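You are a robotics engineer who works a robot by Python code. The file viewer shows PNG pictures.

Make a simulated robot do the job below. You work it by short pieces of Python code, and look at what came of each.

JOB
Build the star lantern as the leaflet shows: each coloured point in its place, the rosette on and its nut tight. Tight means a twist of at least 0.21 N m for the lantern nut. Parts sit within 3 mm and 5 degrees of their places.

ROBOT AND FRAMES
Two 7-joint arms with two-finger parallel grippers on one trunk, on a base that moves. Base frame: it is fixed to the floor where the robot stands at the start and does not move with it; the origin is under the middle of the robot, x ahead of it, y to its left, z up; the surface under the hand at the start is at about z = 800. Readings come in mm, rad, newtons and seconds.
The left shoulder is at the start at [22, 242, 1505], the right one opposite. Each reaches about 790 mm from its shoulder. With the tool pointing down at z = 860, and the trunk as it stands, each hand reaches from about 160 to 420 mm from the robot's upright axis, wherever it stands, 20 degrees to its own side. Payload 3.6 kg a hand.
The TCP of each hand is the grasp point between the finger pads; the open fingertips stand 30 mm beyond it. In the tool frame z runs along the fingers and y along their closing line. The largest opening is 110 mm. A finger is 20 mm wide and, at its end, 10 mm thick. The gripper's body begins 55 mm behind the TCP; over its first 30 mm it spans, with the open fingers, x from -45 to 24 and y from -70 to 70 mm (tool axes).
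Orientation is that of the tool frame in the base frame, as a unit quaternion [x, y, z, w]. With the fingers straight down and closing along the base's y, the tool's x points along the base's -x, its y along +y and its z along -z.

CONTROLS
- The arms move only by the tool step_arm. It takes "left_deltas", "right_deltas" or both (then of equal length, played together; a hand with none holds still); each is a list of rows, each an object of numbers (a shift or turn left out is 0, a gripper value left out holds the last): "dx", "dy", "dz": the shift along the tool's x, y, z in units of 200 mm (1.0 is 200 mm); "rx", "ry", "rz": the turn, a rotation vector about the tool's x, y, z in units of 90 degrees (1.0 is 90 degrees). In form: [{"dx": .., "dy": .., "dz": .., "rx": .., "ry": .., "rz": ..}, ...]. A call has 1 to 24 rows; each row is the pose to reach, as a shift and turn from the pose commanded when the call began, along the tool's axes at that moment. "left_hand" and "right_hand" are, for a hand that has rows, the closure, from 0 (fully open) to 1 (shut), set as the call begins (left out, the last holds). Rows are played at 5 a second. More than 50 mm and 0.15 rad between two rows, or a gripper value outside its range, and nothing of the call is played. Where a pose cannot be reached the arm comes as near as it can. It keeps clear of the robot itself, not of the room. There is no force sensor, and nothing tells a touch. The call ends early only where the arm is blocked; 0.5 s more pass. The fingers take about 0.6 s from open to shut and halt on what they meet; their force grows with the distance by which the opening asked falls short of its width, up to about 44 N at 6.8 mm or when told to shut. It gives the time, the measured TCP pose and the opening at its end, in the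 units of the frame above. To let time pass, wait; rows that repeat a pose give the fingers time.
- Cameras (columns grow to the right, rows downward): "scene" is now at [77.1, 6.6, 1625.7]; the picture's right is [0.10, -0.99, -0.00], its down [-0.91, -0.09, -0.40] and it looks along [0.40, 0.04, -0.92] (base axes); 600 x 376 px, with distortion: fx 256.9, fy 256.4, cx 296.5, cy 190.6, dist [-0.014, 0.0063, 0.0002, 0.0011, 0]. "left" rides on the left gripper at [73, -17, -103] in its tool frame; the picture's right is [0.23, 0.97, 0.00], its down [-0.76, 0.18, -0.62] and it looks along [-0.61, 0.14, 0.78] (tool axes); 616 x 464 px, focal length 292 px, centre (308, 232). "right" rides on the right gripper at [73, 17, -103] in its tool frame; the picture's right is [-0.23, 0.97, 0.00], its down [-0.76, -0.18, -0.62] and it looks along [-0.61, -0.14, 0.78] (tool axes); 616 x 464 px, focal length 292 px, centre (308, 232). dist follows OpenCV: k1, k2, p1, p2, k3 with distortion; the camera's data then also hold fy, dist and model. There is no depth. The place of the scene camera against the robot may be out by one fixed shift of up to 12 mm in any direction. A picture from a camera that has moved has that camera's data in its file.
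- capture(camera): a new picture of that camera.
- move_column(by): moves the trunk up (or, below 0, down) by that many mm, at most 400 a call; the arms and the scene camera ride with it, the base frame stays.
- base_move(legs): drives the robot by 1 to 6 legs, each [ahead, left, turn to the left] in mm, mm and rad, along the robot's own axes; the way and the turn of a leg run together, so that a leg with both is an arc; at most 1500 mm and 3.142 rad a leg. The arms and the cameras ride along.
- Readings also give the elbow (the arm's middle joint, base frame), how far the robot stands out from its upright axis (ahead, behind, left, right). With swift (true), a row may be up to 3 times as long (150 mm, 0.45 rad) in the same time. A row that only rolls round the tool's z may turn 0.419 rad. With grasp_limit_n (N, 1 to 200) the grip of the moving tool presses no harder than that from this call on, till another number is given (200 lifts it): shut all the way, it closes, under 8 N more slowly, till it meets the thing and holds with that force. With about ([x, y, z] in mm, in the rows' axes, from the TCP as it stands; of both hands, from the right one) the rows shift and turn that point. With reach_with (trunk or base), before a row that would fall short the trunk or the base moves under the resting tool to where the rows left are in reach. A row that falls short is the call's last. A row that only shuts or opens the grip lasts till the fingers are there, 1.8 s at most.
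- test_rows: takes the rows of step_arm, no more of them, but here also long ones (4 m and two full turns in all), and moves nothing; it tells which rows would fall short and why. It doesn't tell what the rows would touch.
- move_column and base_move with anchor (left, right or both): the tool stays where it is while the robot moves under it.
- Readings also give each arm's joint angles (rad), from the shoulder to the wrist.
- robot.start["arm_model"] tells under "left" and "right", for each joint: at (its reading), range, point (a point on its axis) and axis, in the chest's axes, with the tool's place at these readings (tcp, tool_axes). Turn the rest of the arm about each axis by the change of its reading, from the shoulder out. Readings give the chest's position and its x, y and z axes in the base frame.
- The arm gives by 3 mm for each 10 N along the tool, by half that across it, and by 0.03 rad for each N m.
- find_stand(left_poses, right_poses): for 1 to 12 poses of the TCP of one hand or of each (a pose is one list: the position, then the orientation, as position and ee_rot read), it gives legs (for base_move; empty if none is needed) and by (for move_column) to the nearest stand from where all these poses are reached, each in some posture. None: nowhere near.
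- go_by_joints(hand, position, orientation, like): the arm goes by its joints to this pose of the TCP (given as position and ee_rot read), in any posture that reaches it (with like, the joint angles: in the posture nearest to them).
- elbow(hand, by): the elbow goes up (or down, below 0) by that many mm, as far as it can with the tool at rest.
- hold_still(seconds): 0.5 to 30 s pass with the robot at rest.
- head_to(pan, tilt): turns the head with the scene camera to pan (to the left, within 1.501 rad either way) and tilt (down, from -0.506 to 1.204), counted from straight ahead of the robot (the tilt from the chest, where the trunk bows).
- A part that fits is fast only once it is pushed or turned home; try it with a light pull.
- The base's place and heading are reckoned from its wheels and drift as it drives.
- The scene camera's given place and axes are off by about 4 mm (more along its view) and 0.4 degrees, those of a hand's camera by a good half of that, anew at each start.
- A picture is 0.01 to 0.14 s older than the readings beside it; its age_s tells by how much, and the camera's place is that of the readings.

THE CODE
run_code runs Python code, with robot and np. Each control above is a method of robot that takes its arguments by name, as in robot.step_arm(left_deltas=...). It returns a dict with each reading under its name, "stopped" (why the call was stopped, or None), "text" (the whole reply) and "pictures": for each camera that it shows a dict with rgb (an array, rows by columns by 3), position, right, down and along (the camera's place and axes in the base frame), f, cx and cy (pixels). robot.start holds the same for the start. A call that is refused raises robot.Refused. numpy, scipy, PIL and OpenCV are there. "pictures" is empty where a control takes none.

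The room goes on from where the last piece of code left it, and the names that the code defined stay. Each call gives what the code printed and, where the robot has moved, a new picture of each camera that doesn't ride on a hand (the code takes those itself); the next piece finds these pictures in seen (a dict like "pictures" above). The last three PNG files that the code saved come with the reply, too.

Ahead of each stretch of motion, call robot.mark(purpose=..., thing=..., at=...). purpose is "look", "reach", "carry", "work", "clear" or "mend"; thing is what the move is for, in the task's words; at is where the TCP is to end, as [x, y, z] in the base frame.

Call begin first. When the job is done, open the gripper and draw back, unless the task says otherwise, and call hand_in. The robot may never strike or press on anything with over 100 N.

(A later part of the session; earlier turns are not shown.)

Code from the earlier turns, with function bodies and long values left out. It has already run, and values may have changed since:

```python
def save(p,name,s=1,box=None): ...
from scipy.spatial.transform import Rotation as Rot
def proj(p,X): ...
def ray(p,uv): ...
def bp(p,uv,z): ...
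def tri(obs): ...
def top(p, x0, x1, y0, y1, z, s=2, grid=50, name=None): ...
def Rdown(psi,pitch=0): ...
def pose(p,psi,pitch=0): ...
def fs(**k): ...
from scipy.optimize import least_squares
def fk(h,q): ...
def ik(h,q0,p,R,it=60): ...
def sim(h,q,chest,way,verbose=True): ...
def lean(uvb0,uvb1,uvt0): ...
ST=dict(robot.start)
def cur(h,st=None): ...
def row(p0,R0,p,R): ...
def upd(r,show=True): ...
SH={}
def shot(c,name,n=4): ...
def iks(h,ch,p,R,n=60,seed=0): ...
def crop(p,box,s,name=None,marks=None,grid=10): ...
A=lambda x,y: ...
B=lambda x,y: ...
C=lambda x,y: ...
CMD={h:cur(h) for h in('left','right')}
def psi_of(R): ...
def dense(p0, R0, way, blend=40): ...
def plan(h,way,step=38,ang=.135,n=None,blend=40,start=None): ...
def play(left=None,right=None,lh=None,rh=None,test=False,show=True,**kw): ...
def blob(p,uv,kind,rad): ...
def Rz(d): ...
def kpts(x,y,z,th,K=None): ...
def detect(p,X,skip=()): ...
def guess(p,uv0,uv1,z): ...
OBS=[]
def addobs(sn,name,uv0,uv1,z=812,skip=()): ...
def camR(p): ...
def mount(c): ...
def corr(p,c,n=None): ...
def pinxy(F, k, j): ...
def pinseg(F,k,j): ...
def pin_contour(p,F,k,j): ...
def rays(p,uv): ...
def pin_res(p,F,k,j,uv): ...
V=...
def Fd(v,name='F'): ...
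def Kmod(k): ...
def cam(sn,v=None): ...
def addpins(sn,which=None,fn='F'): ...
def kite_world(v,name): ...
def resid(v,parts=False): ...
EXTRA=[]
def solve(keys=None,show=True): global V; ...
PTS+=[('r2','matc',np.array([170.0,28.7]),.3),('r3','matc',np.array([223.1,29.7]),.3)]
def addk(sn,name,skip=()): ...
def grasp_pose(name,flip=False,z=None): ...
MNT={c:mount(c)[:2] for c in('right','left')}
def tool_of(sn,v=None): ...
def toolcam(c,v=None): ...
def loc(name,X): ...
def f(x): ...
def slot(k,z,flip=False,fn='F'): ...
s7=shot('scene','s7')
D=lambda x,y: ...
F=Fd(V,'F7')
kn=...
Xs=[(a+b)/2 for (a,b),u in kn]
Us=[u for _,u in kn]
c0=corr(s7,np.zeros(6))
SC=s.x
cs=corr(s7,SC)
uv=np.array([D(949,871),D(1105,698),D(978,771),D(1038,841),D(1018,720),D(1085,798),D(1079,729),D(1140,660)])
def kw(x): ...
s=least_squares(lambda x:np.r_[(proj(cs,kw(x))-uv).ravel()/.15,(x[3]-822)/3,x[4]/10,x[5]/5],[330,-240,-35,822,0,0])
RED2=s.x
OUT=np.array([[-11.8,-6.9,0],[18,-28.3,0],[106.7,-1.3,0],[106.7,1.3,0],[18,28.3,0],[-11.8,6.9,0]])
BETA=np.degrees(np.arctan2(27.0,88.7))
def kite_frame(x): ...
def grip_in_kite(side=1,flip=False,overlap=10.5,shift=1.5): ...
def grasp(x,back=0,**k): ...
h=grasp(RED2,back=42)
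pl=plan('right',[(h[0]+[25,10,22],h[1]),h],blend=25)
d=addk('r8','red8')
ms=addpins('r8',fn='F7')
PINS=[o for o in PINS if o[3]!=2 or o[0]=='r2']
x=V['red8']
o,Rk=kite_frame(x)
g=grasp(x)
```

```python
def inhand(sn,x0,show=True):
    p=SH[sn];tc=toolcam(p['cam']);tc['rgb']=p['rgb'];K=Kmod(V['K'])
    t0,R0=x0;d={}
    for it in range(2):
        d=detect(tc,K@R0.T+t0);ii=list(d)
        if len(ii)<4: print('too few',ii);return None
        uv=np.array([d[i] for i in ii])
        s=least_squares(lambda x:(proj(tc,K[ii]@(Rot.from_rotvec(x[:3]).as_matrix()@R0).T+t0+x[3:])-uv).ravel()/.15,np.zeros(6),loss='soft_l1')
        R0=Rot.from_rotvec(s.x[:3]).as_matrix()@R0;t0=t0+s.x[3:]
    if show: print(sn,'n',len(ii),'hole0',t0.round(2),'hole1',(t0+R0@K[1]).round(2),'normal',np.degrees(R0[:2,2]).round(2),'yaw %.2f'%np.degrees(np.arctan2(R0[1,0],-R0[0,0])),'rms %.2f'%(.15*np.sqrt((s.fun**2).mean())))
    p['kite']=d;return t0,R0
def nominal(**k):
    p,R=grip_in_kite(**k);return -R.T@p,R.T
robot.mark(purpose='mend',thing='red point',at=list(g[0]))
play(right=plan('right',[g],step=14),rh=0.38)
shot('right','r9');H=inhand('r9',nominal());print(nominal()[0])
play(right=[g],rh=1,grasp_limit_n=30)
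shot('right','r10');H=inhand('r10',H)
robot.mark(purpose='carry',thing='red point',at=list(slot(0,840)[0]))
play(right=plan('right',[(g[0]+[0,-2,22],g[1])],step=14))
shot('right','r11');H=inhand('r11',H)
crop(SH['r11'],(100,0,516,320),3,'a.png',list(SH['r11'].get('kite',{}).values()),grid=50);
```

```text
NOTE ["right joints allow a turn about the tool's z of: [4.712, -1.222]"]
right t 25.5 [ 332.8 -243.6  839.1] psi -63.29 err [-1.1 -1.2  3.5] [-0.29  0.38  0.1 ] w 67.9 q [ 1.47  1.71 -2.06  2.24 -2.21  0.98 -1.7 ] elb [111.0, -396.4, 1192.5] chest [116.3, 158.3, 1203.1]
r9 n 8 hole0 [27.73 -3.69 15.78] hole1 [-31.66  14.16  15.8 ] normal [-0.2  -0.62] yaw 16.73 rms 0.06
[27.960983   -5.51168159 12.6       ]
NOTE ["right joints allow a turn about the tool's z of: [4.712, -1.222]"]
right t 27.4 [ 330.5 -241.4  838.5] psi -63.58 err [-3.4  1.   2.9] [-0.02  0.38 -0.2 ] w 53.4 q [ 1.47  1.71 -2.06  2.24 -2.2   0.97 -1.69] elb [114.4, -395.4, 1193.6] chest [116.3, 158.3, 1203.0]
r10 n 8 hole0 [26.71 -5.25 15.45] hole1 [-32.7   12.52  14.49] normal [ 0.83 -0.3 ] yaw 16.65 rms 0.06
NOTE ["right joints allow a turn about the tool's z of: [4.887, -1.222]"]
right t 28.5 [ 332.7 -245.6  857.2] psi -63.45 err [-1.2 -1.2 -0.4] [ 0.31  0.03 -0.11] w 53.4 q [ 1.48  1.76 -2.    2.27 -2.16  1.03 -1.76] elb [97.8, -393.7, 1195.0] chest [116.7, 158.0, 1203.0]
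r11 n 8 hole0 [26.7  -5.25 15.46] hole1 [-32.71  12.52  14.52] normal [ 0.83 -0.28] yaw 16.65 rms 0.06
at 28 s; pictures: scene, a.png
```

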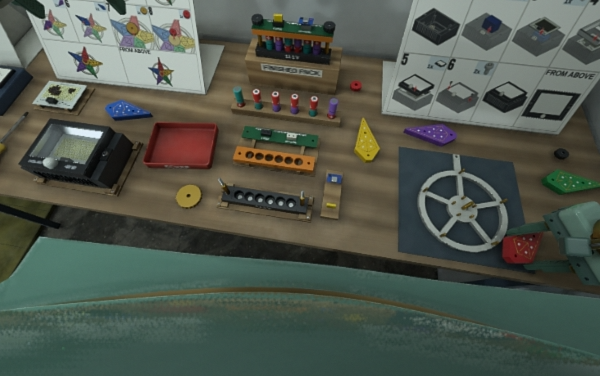

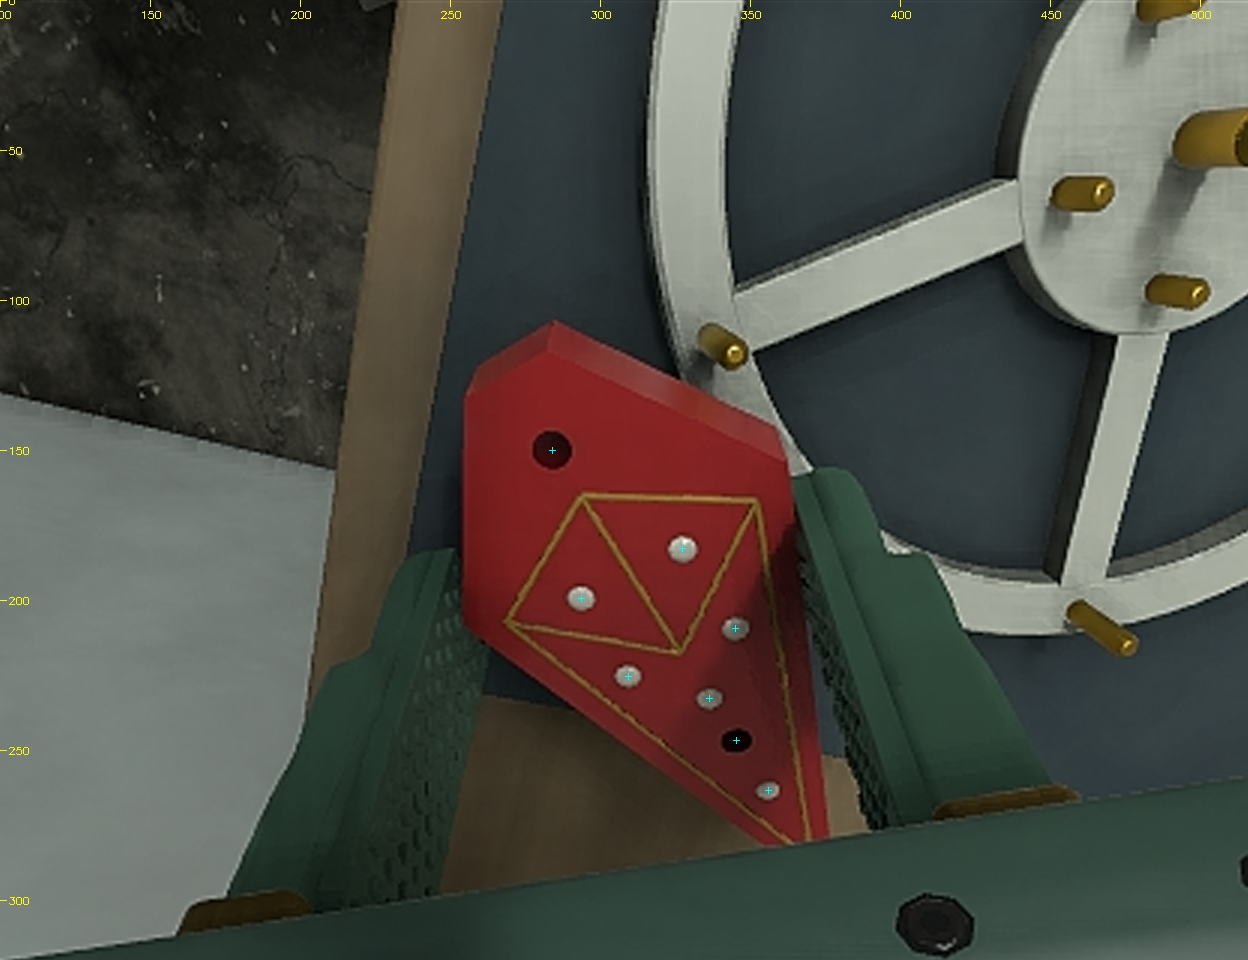

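```python
TH=13.0
def place_pose(H,k,up,F):
    th=F['th']-72*k;o=np.r_[pinxy(F,k,0),F['z']+TH+up];Rk=Rz(th);t,R=H
    Rt=Rk@R.T;return o-Rt@t,Rt
FN=Fd(V,'F7')
h=place_pose(H,0,24,FN);print(h[0],psi_of(h[1]))
p0,R0=CMD['right']
pl=plan('right',[(p0+[8,-2,32],R0),(h[0]+[-8,-6,24],h[1]),h],blend=25);print(len(pl),play(right=pl,test=True))
robot.mark(purpose='carry',thing='red point',at=list(place_pose(H,0,0,FN)[0]))
play(right=pl)
shot('right','r12');H=inhand('r12',H);ms=addpins('r12',[(k,j) for k in range(1,5) for j in(0,1)],fn='F7')
crop(SH['r12'],(0,0,616,320),3,'a.png',ms+list(SH['r12'].get('kite',{}).values()),grid=50);
```

```text
[ 464.21651621 -165.34918344  865.1544525 ] -19.991621735160653
9 every row is in reach
NOTE ["right joints allow a turn about the tool's z of: [5.76, -0.873]"]
right t 30.8 [ 463.3 -164.1  863.1] psi -19.93 err [-0.9  1.2 -2.1] [0.04 0.16 0.07] w 53.4 q [ 1.61  1.14 -1.96  2.01 -2.21  1.39 -2.26] elb [288.8, -355.1, 1176.0] chest [116.9, 158.5, 1204.0]
r12 n 8 hole0 [26.95 -5.11 14.67] hole1 [-32.5   12.54  14.22] normal [ 0.41 -0.05] yaw 16.54 rms 0.10
r12 pins [(1, 0), (1, 1), (2, 0), (3, 0), (4, 0), (4, 1)]
at 31 s; pictures: scene, a.png
```

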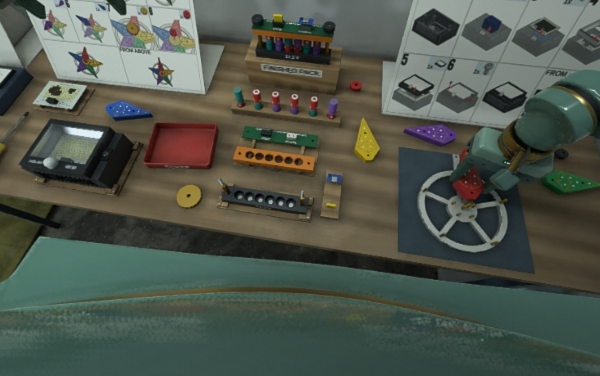

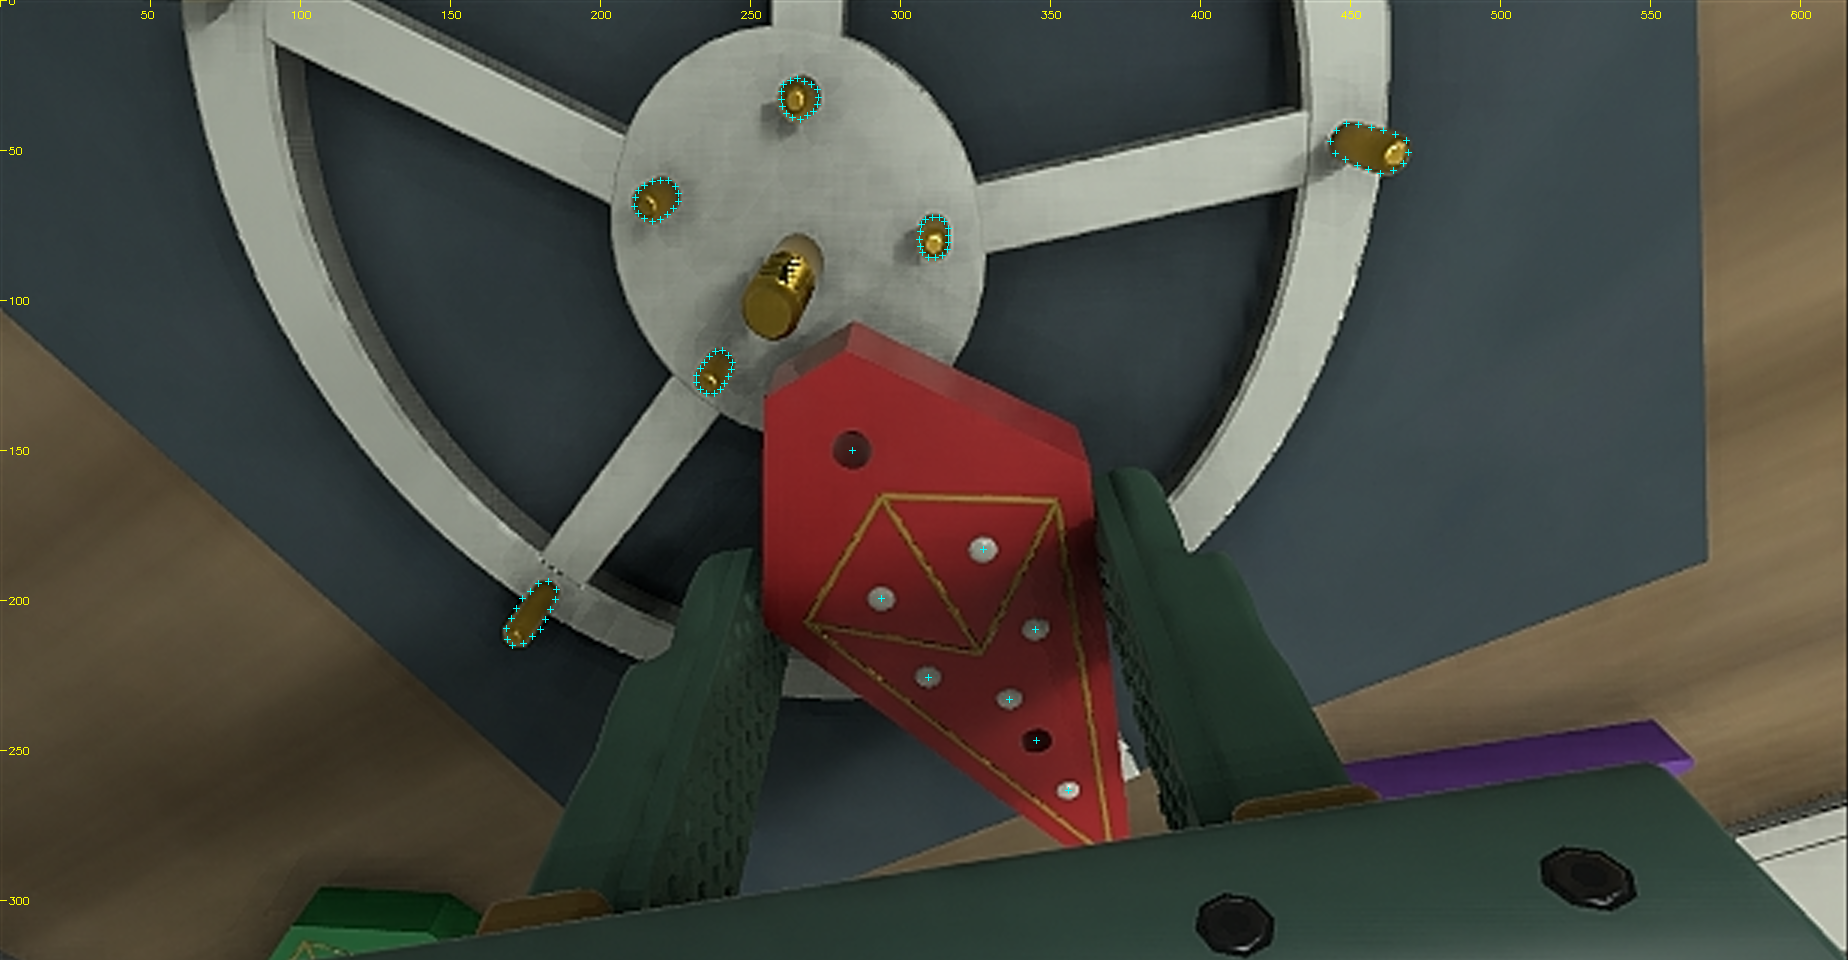

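```python
solve(show='all')
H=inhand('r12',H);H11=inhand('r11',H)
PLACED={}
def rel(sn,H,k,F0,show=True):
    # frame pose as seen in this picture, in the axes of this picture's own tool pose
    p=SH[sn];c=corr(p,V[p['cam']]);pins=[o for o in PINS if o[0]==sn and o[3]!=2];K=Kmod(V['K'])
    ko=p.get('placed',{})
    def Fx(x): return {**F0,'x':F0['x']+x[0],'y':F0['y']+x[1],'z':F0['z']+x[2],'th':F0['th']+x[3]}
    def res(x):
        cc=corr(p,V[p['cam']],np.r_[x[4:6],0,0,0,0]);F=Fx(x)
        r=[pin_res(cc,F,o[2],o[3],o[4])/.6 for o in pins]
        for kk,d in ko.items():
            ii=list(d);X=kpts(*pinxy(F,kk,0),F['z']+TH,F['th']-72*kk,K);r.append((proj(cc,X[ii])-np.array([d[i] for i in ii])).ravel()/.6)
        return np.concatenate(r+[x[4:6]/.08,[x[2]/.7],x[:2]/5])
    s=least_squares(res,np.zeros(6),loss='soft_l1');F=Fx(s.x)
    v={**V,'n_'+sn:np.r_[s.x[4:6],0,0,0,0]};pos,R=tool_of(sn,v)
    Rm,t=MNT[p['cam']];pos=p['position']-R@t
    out=dict(F=F,pos=pos,R=R)
    if H is not None:
        Rk=R@H[1];h0=pos+R@H[0];h1=h0+Rk@K[1];b0,b1=h0-Rk[:,2]*TH,h1-Rk[:,2]*TH
        e0=b0-np.r_[pinxy(F,k,0),F['z']];e1=b1-np.r_[pinxy(F,k,1),F['z']];out.update(e0=e0,e1=e1)
        if show: print('hole bottoms minus pin feet',e0.round(2),e1.round(2),'normal',np.degrees(Rk[:2,2]).round(2))
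    if show: print('frame shift',s.x.round(2),'rms',np.sqrt((s.fun**2).mean()).round(2),'tool-cmd',(pos-CMD[p['cam']][0]).round(2),'read-cmd',(p['tcp']-CMD[p['cam']][0]).round(2))
    return out
FN=Fd(V,'F7');o=rel('r12',H,0,FN);o=rel('r12',H11,0,FN)
for sn in('r9','r10','r11','r12'):print(sn,SH[sn]['tcp'],tool_of(sn)[0].round(2))
```

```text
right [ 0.05  0.03 -0.48 -0.5   0.55 -0.21] +- [0.07 0.12 0.15 0.39 1.   1.45]
left [-0.  0. -0.  0.  0. -0.] +- [0.25 0.25 0.25 2.   2.   2.  ]
K [62.02 22.93  8.99 39.93  9.99 50.92 75.94  0.11] +- [0.12 0.06 0.03 0.09 0.03 0.11 0.16 0.07]
zt [818.01] +- [1.76]
red [ 339.34 -323.73  -88.71] +- [0.48 0.42 0.19]
green [ 501.4  -362.68  -90.45] +- [0.72 0.84 0.2 ]
purple [ 599.52 -158.73   86.69] +- [0.71 1.12 0.32]
F [ 415.57 -160.01   -3.42  813.48   22.06   84.08   10.67   17.78   30.01    2.16    3.35] +- [0.44 0.55 0.2  1.72 0.06 0.17 0.19 0.2  1.08 0.02 0.15]
n_r2 [ 0.01 -0.    0.02  0.02  0.25 -0.06] +- [0.05 0.05 0.04 0.28 0.3  0.28]
n_r3 [ 0.02 -0.02  0.06  0.28  0.2  -0.25] +- [0.05 0.05 0.04 0.24 0.23 0.23]
matc [ 296.45 -283.38  804.16] +- [0.42 0.37 1.95]
n_r4 [-0.01  0.01 -0.01  0.15 -0.48 -0.27] +- [0.05 0.05 0.04 0.22 0.23 0.22]
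n_r5 [-0.    0.03 -0.01 -0.35  0.1   0.25] +- [0.06 0.06 0.05 0.23 0.22 0.24]
F7 [ 415.06 -160.1    -3.32] +- [0.4  0.51 0.19]
n_r7 [-0.02 -0.01  0.03  0.04 -0.53  0.19] +- [0.05 0.05 0.04 0.24 0.31 0.21]
red8 [ 317.7  -217.99  -46.64  825.57   10.55    3.1 ] +- [0.38 0.38 0.2  1.9  0.65 0.44]
n_r8 [-0.    0.01 -0.   -0.2   0.04  0.04] +- [0.06 0.06 0.05 0.27 0.27 0.24]
n_r12 [ 0.03 -0.01 -0.07  0.04  0.22  0.08] +- [0.05 0.06 0.05 0.23 0.24 0.21]
{'r2:green': 1.9, 'r2:pin21': 1.4, 'r12:pin11': 1.4}
r12 n 8 hole0 [26.9  -5.1  14.29] hole1 [-32.56  12.51  13.85] normal [ 0.41 -0.05] yaw 16.50 rms 0.10
r11 n 8 hole0 [26.65 -5.24 15.08] hole1 [-32.77  12.49  14.14] normal [ 0.82 -0.27] yaw 16.61 rms 0.06
hole bottoms minus pin feet [-1.93  0.72 21.93] [-1.95  0.66 21.35] normal [0.55 0.24]
frame shift [-0.01 -0.28 -0.09  0.09  0.01 -0.  ] rms 0.48 tool-cmd [-1.68  0.23 -2.98] read-cmd [-0.92  1.25 -2.05]
hole bottoms minus pin feet [-1.65  0.52 21.13] [-1.66  0.58 21.06] normal [0.08 0.17]
frame shift [-0.01 -0.28 -0.09  0.09  0.01 -0.  ] rms 0.48 tool-cmd [-1.68  0.23 -2.98] read-cmd [-0.92  1.25 -2.05]
r9 [ 332.8 -243.6  839.1] [ 332.8  -243.03  838.8 ]
r10 [ 330.5 -241.4  838.5] [ 332.13 -242.61  837.72]
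r11 [ 332.7 -245.6  857.2] [ 333.46 -245.61  856.55]
r12 [ 463.3 -164.1  863.1] [ 462.57 -164.91  862.26]
at 31 s; pictures: none, as the robot has not moved
```

```python
def avgH(Hs): return np.mean([h[0] for h in Hs],0),Rot.from_matrix([h[1] for h in Hs]).mean().as_matrix()
HA=avgH([H,H11])
def correct(h,o,H,k,up,gain=1.,tilt=True):
    pd,Rd=place_pose(H,k,up,o['F']);p0,R0=CMD[h]
    dR=Rot.from_matrix(Rd@o['R'].T).as_rotvec()
    if not tilt:
        dR[:2]=0;Rn=Rot.from_rotvec(dR).as_matrix()@o['R'];mid=H[0]+H[1]@[31,0,-TH];pd=pd+Rd@mid-Rn@mid
    d=pd-o['pos'];d[:2]*=gain
    print('move',d.round(2),np.degrees(dR).round(2));return p0+d,Rot.from_rotvec(dR).as_matrix()@R0
def look(h,sn,H,k,pins,fn='F7',placed=()):
    p=shot(h,sn);Hn=inhand(sn,H) if H is not None else None;ms=addpins(sn,pins,fn=fn);F=Fd(V,fn)
    p['placed']={}
    for kk,skip in placed:
        d=detect(cam(sn),kpts(*pinxy(F,kk,0),F['z']+TH,F['th']-72*kk,Kmod(V['K'])),skip=(0,1)+tuple(skip))
        if d: p['placed'][kk]=d;ms+=list(d.values())
    crop(p,(0,0,616,320),2.5,'a.png',ms+list(p.get('kite',{}).values()),grid=50)
    return Hn
o=rel('r12',HA,0,FN);t=correct('right',o,HA,0,19)
play(right=[t])
PK=[(k,j) for k in range(1,5) for j in(0,1)]
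H=look('right','r13',HA,0,PK);o=rel('r13',HA,0,FN)
```

```text
hole bottoms minus pin feet [-1.79  0.62 21.53] [-1.8   0.62 21.21] normal [0.31 0.21]
frame shift [-0.01 -0.28 -0.09  0.09  0.01 -0.  ] rms 0.48 tool-cmd [-1.68  0.23 -2.98] read-cmd [-0.92  1.25 -2.05]
move [ 1.64 -0.72 -2.4 ] [ 0.21 -0.31  0.  ]
NOTE ["right joints allow a turn about the tool's z of: [5.76, -0.873]"]
right t 31.5 [ 465.3 -165.4  862.8] psi -19.92 err [-0.6  0.7  0. ] [-0.11  0.12  0.06] w 53.4 q [ 1.6   1.14 -1.96  2.   -2.2   1.37 -2.27] elb [284.1, -358.7, 1174.5] chest [116.9, 158.4, 1204.0]
r13 n 8 hole0 [26.94 -5.09 14.23] hole1 [-32.53  12.51  13.82] normal [ 0.38 -0.05] yaw 16.49 rms 0.10
r13 pins [(1, 0), (1, 1), (2, 0), (3, 0), (4, 0), (4, 1)]
hole bottoms minus pin feet [-0.34  0.02 20.01] [-0.35  0.09 20.04] normal [-0.04 -0.27]
frame shift [ 1.19  0.1   0.35 -0.08 -0.    0.  ] rms 0.31 tool-cmd [-0.85  0.39 -1.53] read-cmd [-0.56  0.67  0.04]
at 31 s; pictures: scene, a.png
```

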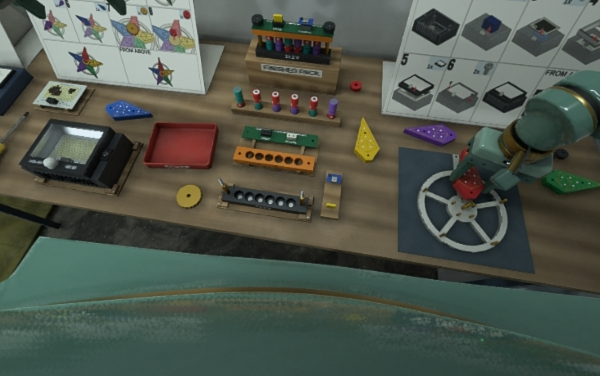

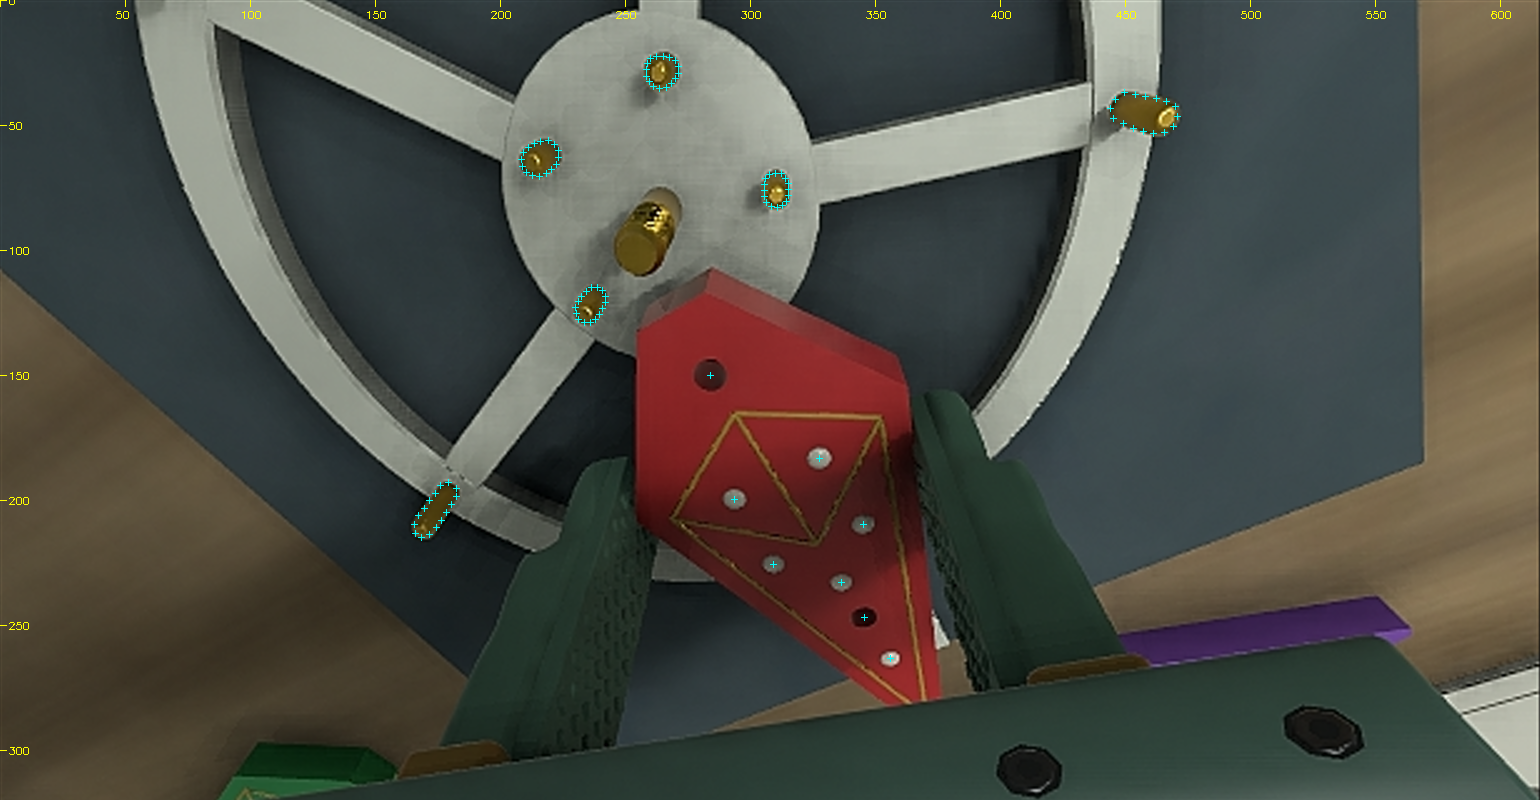

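```python
PINS=[o_ for o_ in PINS if o_[0]!='r13' or True]
t=correct('right',o,HA,0,6,tilt=False)
play(right=plan('right',[t],step=5))
H=look('right','r14',HA,0,PK);o=rel('r14',avgH([H,HA]),0,FN)
```

```text
move [  0.34  -0.05 -14.03] [ 0.    0.   -0.06]
NOTE ["right joints allow a turn about the tool's z of: [5.76, -0.873]"]
right t 32.5 [ 465.8 -165.9  849.7] psi -19.92 err [-0.4  0.2  1. ] [0.02 0.21 0.13] w 53.4 q [ 1.57  1.12 -1.96  1.98 -2.21  1.34 -2.26] elb [290.2, -354.9, 1168.9] chest [116.9, 158.5, 1204.0]
r14 n 8 hole0 [26.91 -5.09 14.29] hole1 [-32.55  12.5   13.84] normal [ 0.42 -0.05] yaw 16.48 rms 0.10
r14 pins [(1, 0), (1, 1), (2, 0), (3, 0), (4, 0), (4, 1)]
hole bottoms minus pin feet [ 0.26 -0.16  7.72] [ 0.25 -0.08  7.43] normal [ 0.27 -0.1 ]
frame shift [ 1.27 -0.17  1.01 -0.11  0.01  0.  ] rms 0.37 tool-cmd [-0.34 -0.    0.59] read-cmd [-0.39  0.22  0.97]
at 32 s; pictures: scene, a.png
```

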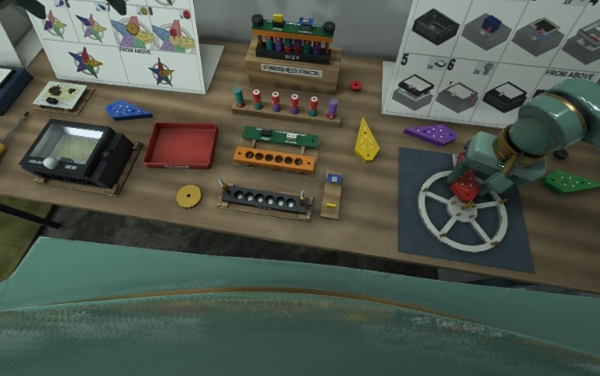

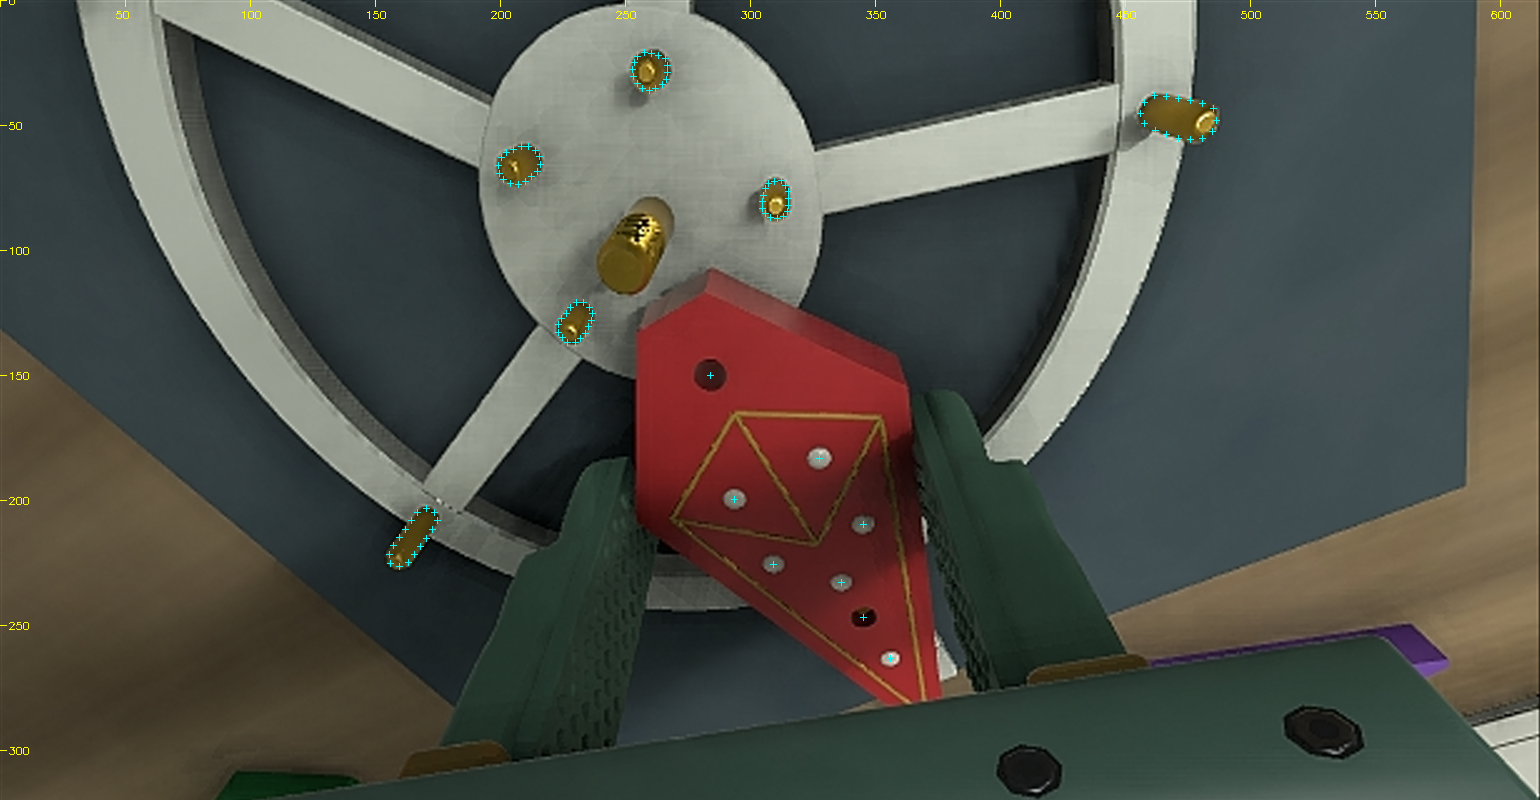

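```python
p0,R0=CMD['right']
robot.mark(purpose='work',thing='red point',at=list(p0+[0,0,-7.5]))
play(right=plan('right',[(p0+[-.2,0.1,-10.5],R0)],step=5))
H=look('right','r15',HA,0,PK);o=rel('r15',H,0,FN)
```

```text
NOTE ["right joints allow a turn about the tool's z of: [5.76, -0.873]"]
right t 33.3 [ 464.2 -166.   842.5] psi -19.92 err [-1.8  0.   4.3] [-0.09  0.23  0.13] w 53.4 q [ 1.55  1.12 -1.96  1.96 -2.21  1.32 -2.25] elb [291.8, -353.8, 1167.8] chest [116.9, 159.2, 1204.3]
r15 n 8 hole0 [26.88 -5.13 14.49] hole1 [-32.57  12.49  13.67] normal [ 0.7 -0.3] yaw 16.51 rms 0.09
r15 pins [(1, 0), (1, 1), (2, 0), (3, 0), (4, 0), (4, 1)]
hole bottoms minus pin feet [ 0.24 -0.14  1.02] [ 0.23 -0.06  0.92] normal [ 0.08 -0.14]
frame shift [ 0.62 -0.97  1.03 -0.23 -0.    0.  ] rms 0.54 tool-cmd [-0.81 -0.99  4.39] read-cmd [-1.79  0.02  4.27]
at 33 s; pictures: scene, a.png
```

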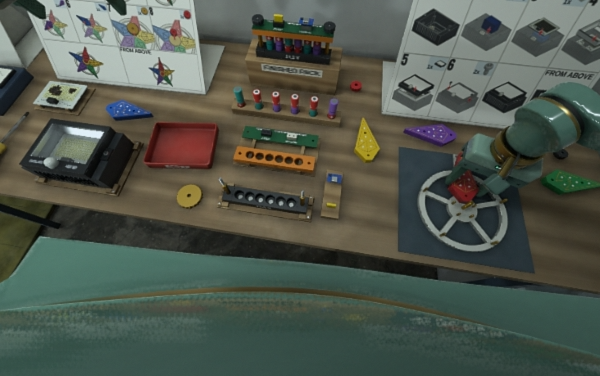

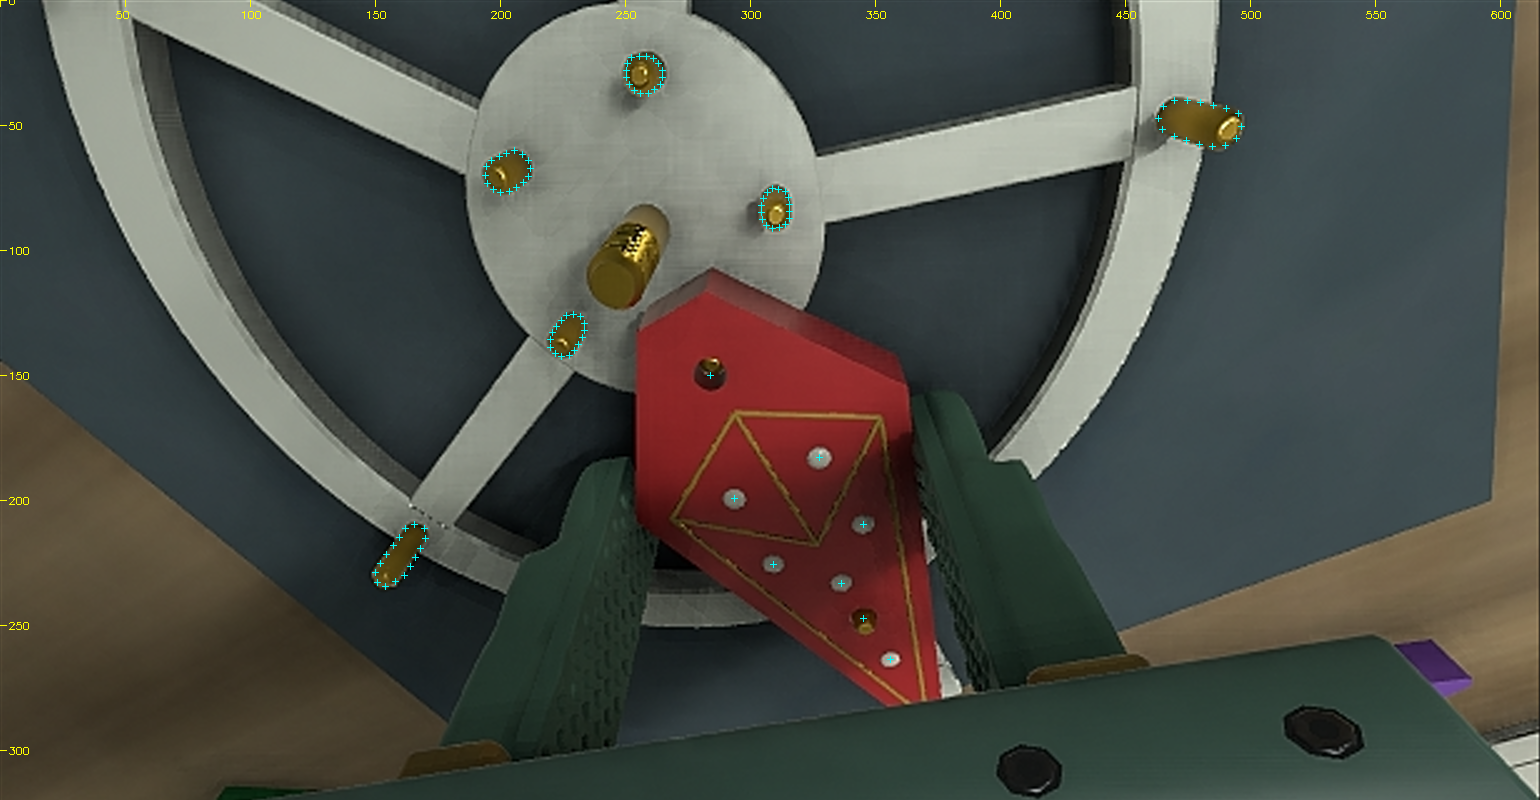

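```python
TH=14.0
def scene_kite(p,uv0,uv1):
    c=corr(p,SC);X=guess(c,uv0,uv1,V['zt'][0]);d={}
    for i in range(8):
        b=blob(c,proj(c,X[i]),'hole' if i<2 else 'dot',1.3)
        if b is not None:d[i]=b[0]
    ii=list(d);x0=[X[0,0],X[0,1],np.degrees(np.arctan2(*(X[1]-X[0])[[1,0]]))]
    s=least_squares(lambda x:(proj(c,kpts(x[0],x[1],V['zt'][0],x[2],Kmod(V['K']))[ii])-np.array([d[i] for i in ii])).ravel()/.3,x0,loss='soft_l1');print(len(ii),s.x,np.abs(s.fun).mean());return s.x
V['yellow']=scene_kite(s7,(1103/3+.7,466/3-.3),(1094/3+.7,400/3-.3))
GK=dict(overlap=9.0)
p0,R0=CMD['right']
robot.mark(purpose='clear',thing='red point',at=list(p0+[0,0,50]))
play(right=[(p0+[0,0,3],R0)],rh=0.37)
h=grasp(V['yellow'],back=45,**GK);print(h[0],psi_of(h[1]))
robot.mark(purpose='reach',thing='yellow point',at=list(grasp(V['yellow'],**GK)[0]))
pl=plan('right',[(p0+[0,0,62],R0),(h[0]+[-8,-20,22],h[1]),h],blend=28);print(len(pl),play(right=pl,test=True))
play(right=pl,rh=0.34)
shot('right','r16');d=addk('r16','yellow');crop(SH['r16'],(0,0,616,320),2.5,'a.png',list(d.values()),grid=50);
```

```text
8 [521.2666249   37.52623683   6.39627818] 0.2235962257700308
NOTE ["right joints allow a turn about the tool's z of: [5.76, -0.873]"]
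right t 34.0 [ 465.4 -166.6  839.7] psi -19.92 err [-0.6 -0.6 -1.5] [-0.2   0.25  0.13] w 69.0 q [ 1.55  1.11 -1.96  1.96 -2.22  1.32 -2.25] elb [290.3, -350.1, 1165.4] chest [116.9, 157.9, 1203.6]
[549.76400899  37.8333266  877.10835009] -10.53380524367148
9 every row is in reach
NOTE ["right joints allow a turn about the tool's z of: [5.585, -0.873]"]
right t 36.4 [548.3  36.4 874.8] psi -10.90 err [-1.5 -1.4 -2.3] [-0.08  0.35 -0.36] w 72.1 q [ 1.58  0.48 -1.84  1.64 -2.14  1.49 -2.2 ] elb [421.8, -204.7, 1157.6] chest [117.0, 157.9, 1203.7]
r16 yellow [0, 1, 2, 3, 4, 5, 6, 7]
at 36 s; pictures: scene, a.png
```

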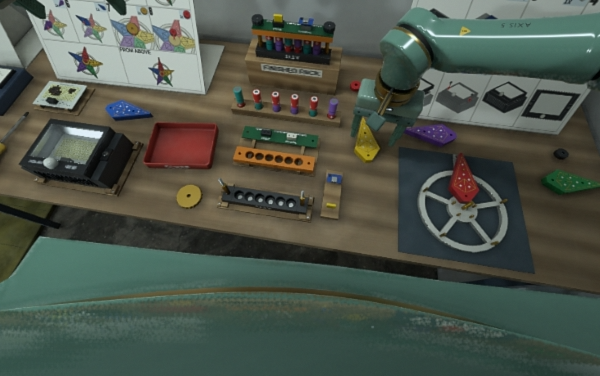

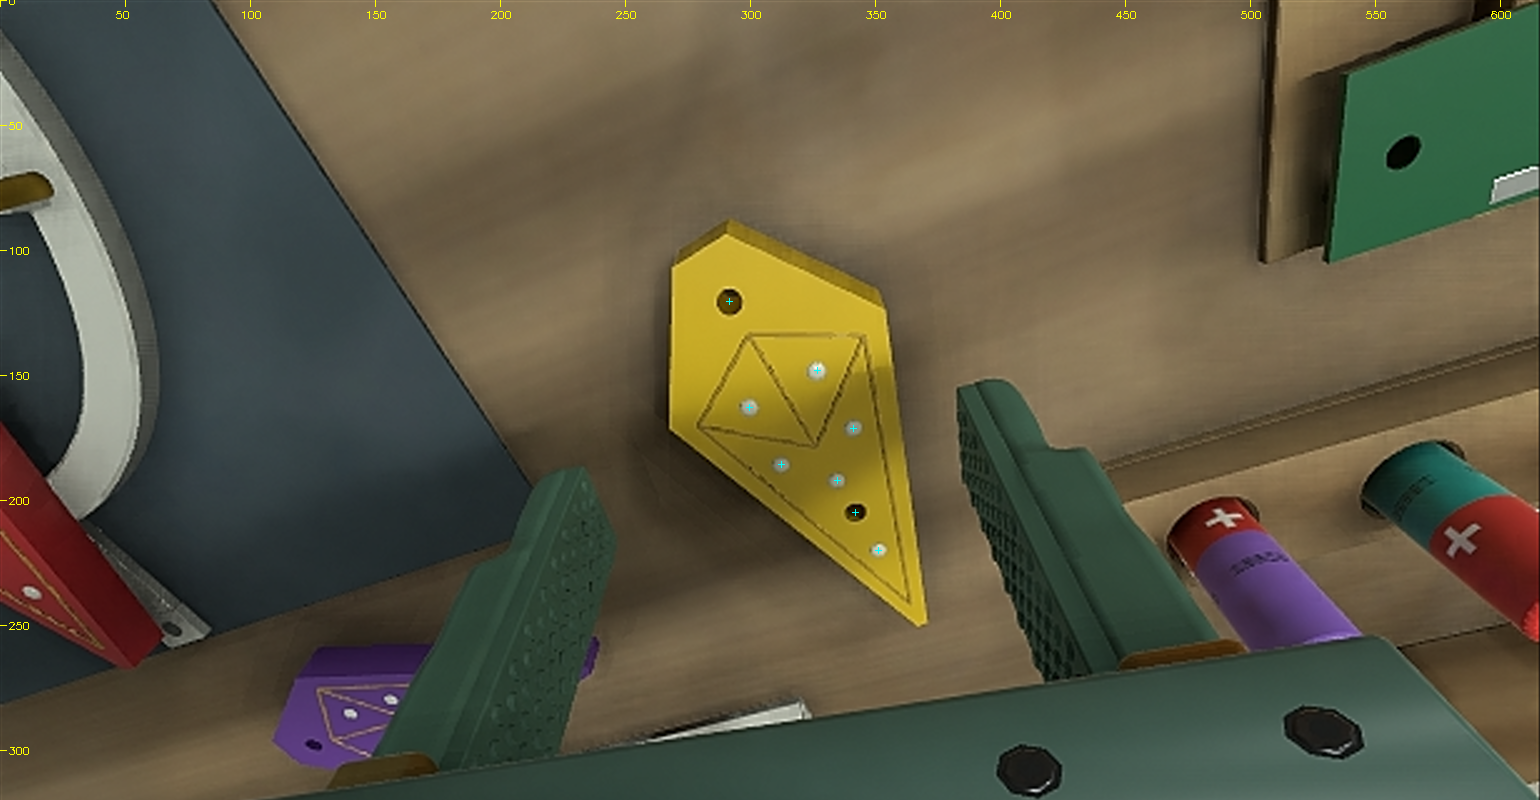

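```python
import time
# the readings of a shot are noisier than first assumed
def resid(v,parts=False):
    cs={};R={}
    def C(sn):
        if sn not in cs: cs[sn]=cam(sn,v)
        return cs[sn]
    for sn,name,d in OBS:
        ii=list(d);R[sn+':'+name]=(proj(C(sn),kite_world(v,name)[ii])-np.array([d[i] for i in ii])).ravel()/.15
    for sn,fn,k,j,c in PINS: R[f'{sn}:pin{k}{j}']=pin_res(C(sn),Fd(v,fn),k,j,c)/.5
    for sn,name,uv,sg in PTS: R[sn+':'+name]=(proj(C(sn),v[name])-uv)/sg
    for c in('right','left'): R['pr'+c]=v[c]/[.25,.25,.25,2,2,2]
    for k in v:
        if k.startswith('n_'): R[k]=v[k]/[.08,.08,.08,.5,.5,.5]
    R['L']=np.array([(v['F'][5]-v['F'][4]-v['K'][0])/.05,(v['K'][7]-.3)/.3,(v['K'][0]-62)/.05])
    for f in EXTRA: R[f.__name__]=np.atleast_1d(f(v))
    return R if parts else np.concatenate(list(R.values()))
PINS=[o_ for o_ in PINS if o_[0] not in('r13','r15')]
t0=time.time();solve();print(time.time()-t0)
FN=Fd(V,'F7')
BIAS=np.array([.8,.6,0])
g=grasp(V['yellow'],**GK);g=(g[0]+BIAS+[0,0,.5],g[1]);print(g[0],psi_of(g[1]))
play(right=plan('right',[g],step=15),rh=0.38)
shot('right','r17');H=inhand('r17',nominal(**GK));print(nominal(**GK)[0])
```

```text
right [ 0.04 -0.04 -0.36 -0.61  0.17  0.35] +- [0.08 0.14 0.17 0.47 1.11 1.53]
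left [-0.  0.  0. -0.  0.  0.] +- [0.25 0.25 0.25 2.   2.   2.  ]
K [62.   22.95  8.99 39.95  9.98 50.94 75.95  0.09] +- [0.05 0.05 0.03 0.06 0.03 0.07 0.1  0.06]
zt [817.59] +- [1.86]
red [ 339.14 -323.73  -88.85] +- [0.6  0.48 0.22]
green [ 501.04 -363.07  -90.58] +- [0.8  0.92 0.22]
purple [ 599.7  -159.45   86.55] +- [0.69 1.27 0.34]
F [ 415.73 -160.26   -3.56  813.14   22.05   84.06   10.63   17.79   29.92    2.17    3.35] +- [0.47 0.65 0.23 1.82 0.05 0.1  0.2  0.2  1.34 0.02 0.18]
matc [ 296.37 -283.33  803.62] +- [0.53 0.45 2.05]
F7 [ 415.33 -160.32   -3.5 ] +- [0.44 0.62 0.21]
red8 [ 317.8  -217.95  -46.79  825.11   10.55    3.06] +- [0.48 0.49 0.23 1.99 0.65 0.44]
yellow [523.31  36.47   6.43] +- [0.7  0.82 0.24]
{'r2:green': 1.8}
11.157463073730469
[552.60276135  37.39533541 832.19340511] -10.496015798445361
NOTE ["right joints allow a turn about the tool's z of: [5.585, -0.873]"]
right t 38.0 [551.6  38.5 832. ] psi -10.33 err [-1.   1.1 -0.2] [-0.08  0.35  0.17] w 68.3 q [ 1.5   0.44 -1.86  1.55 -2.16  1.42 -2.21] elb [420.3, -193.1, 1134.4] chest [117.1, 157.9, 1203.7]
r17 n 8 hole0 [28.36 -6.71 14.14] hole1 [-31.03  11.09  13.88] normal [0.3  0.15] yaw 16.69 rms 0.11
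[27.960983   -5.51168159 14.1       ]
at 38 s; pictures: scene
```

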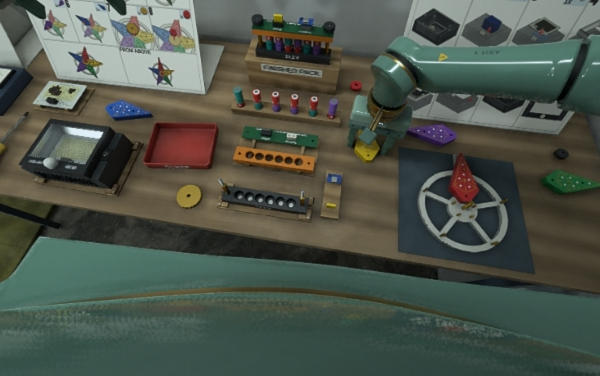

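```python
play(right=[g],rh=1,grasp_limit_n=30)
shot('right','r18');H18=inhand('r18',H)
assert 51<ST['right_gripper_width']<55.5
h=place_pose(H18,1,25,FN);h=(h[0]+BIAS,h[1]);print(h[0],psi_of(h[1]))
p0,R0=CMD['right']
pl=plan('right',[(p0+[0,0,66],R0),(h[0]+[4,8,30],h[1]),h],blend=28);pl+=[pl[-1]]*0;print(len(pl),play(right=pl,test=True))
robot.mark(purpose='carry',thing='yellow point',at=list(place_pose(H18,1,0,FN)[0]))
play(right=pl)
PK=[(k,j) for k in range(2,5) for j in(0,1)]
H=look('right','r19',H18,1,PK,placed=[(0,())]);HA=avgH([H,H18]);o=rel('r19',HA,1,FN)
```

```text
NOTE ["right joints allow a turn about the tool's z of: [5.585, -0.873]"]
right t 39.4 [551.3  38.1 832.5] psi -10.33 err [-1.3  0.7  0.3] [0.04 0.46 0.17] w 53.3 q [ 1.5   0.45 -1.86  1.55 -2.16  1.42 -2.21] elb [420.7, -196.1, 1132.0] chest [117.0, 157.9, 1203.7]
r18 n 8 hole0 [27.5  -5.34 14.69] hole1 [-31.96  12.22  14.34] normal [ 0.34 -0.01] yaw 16.45 rms 0.15
[ 426.04976176 -208.81896783  866.66933467] -91.95167108733399
14 every row is in reach
NOTE ["right joints allow a turn about the tool's z of: [4.189, -1.92]"]
right t 42.7 [ 423.2 -210.6  865.7] psi -91.94 err [-2.8 -1.8 -1. ] [-0.33  0.17  0.01] w 53.3 q [ 1.43  1.36 -1.78  2.11 -2.28  1.42 -1.13] elb [218.4, -384.5, 1169.7] chest [117.0, 157.8, 1203.7]
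r19 n 8 hole0 [27.37 -5.52 15.32] hole1 [-32.07  12.07  14.58] normal [ 0.6  -0.39] yaw 16.48 rms 0.08
r19 pins [(2, 0), (2, 1), (3, 0), (4, 0)]
hole bottoms minus pin feet [-1.73 -1.43 22.67] [-1.49 -1.36 23.09] normal [0.08 0.42]
frame shift [-0.11  0.11  1.35 -0.15 -0.02  0.03] rms 0.51 tool-cmd [-2.48 -1.7  -0.55] read-cmd [-2.85 -1.78 -0.97]
at 43 s; pictures: scene, a.png
```

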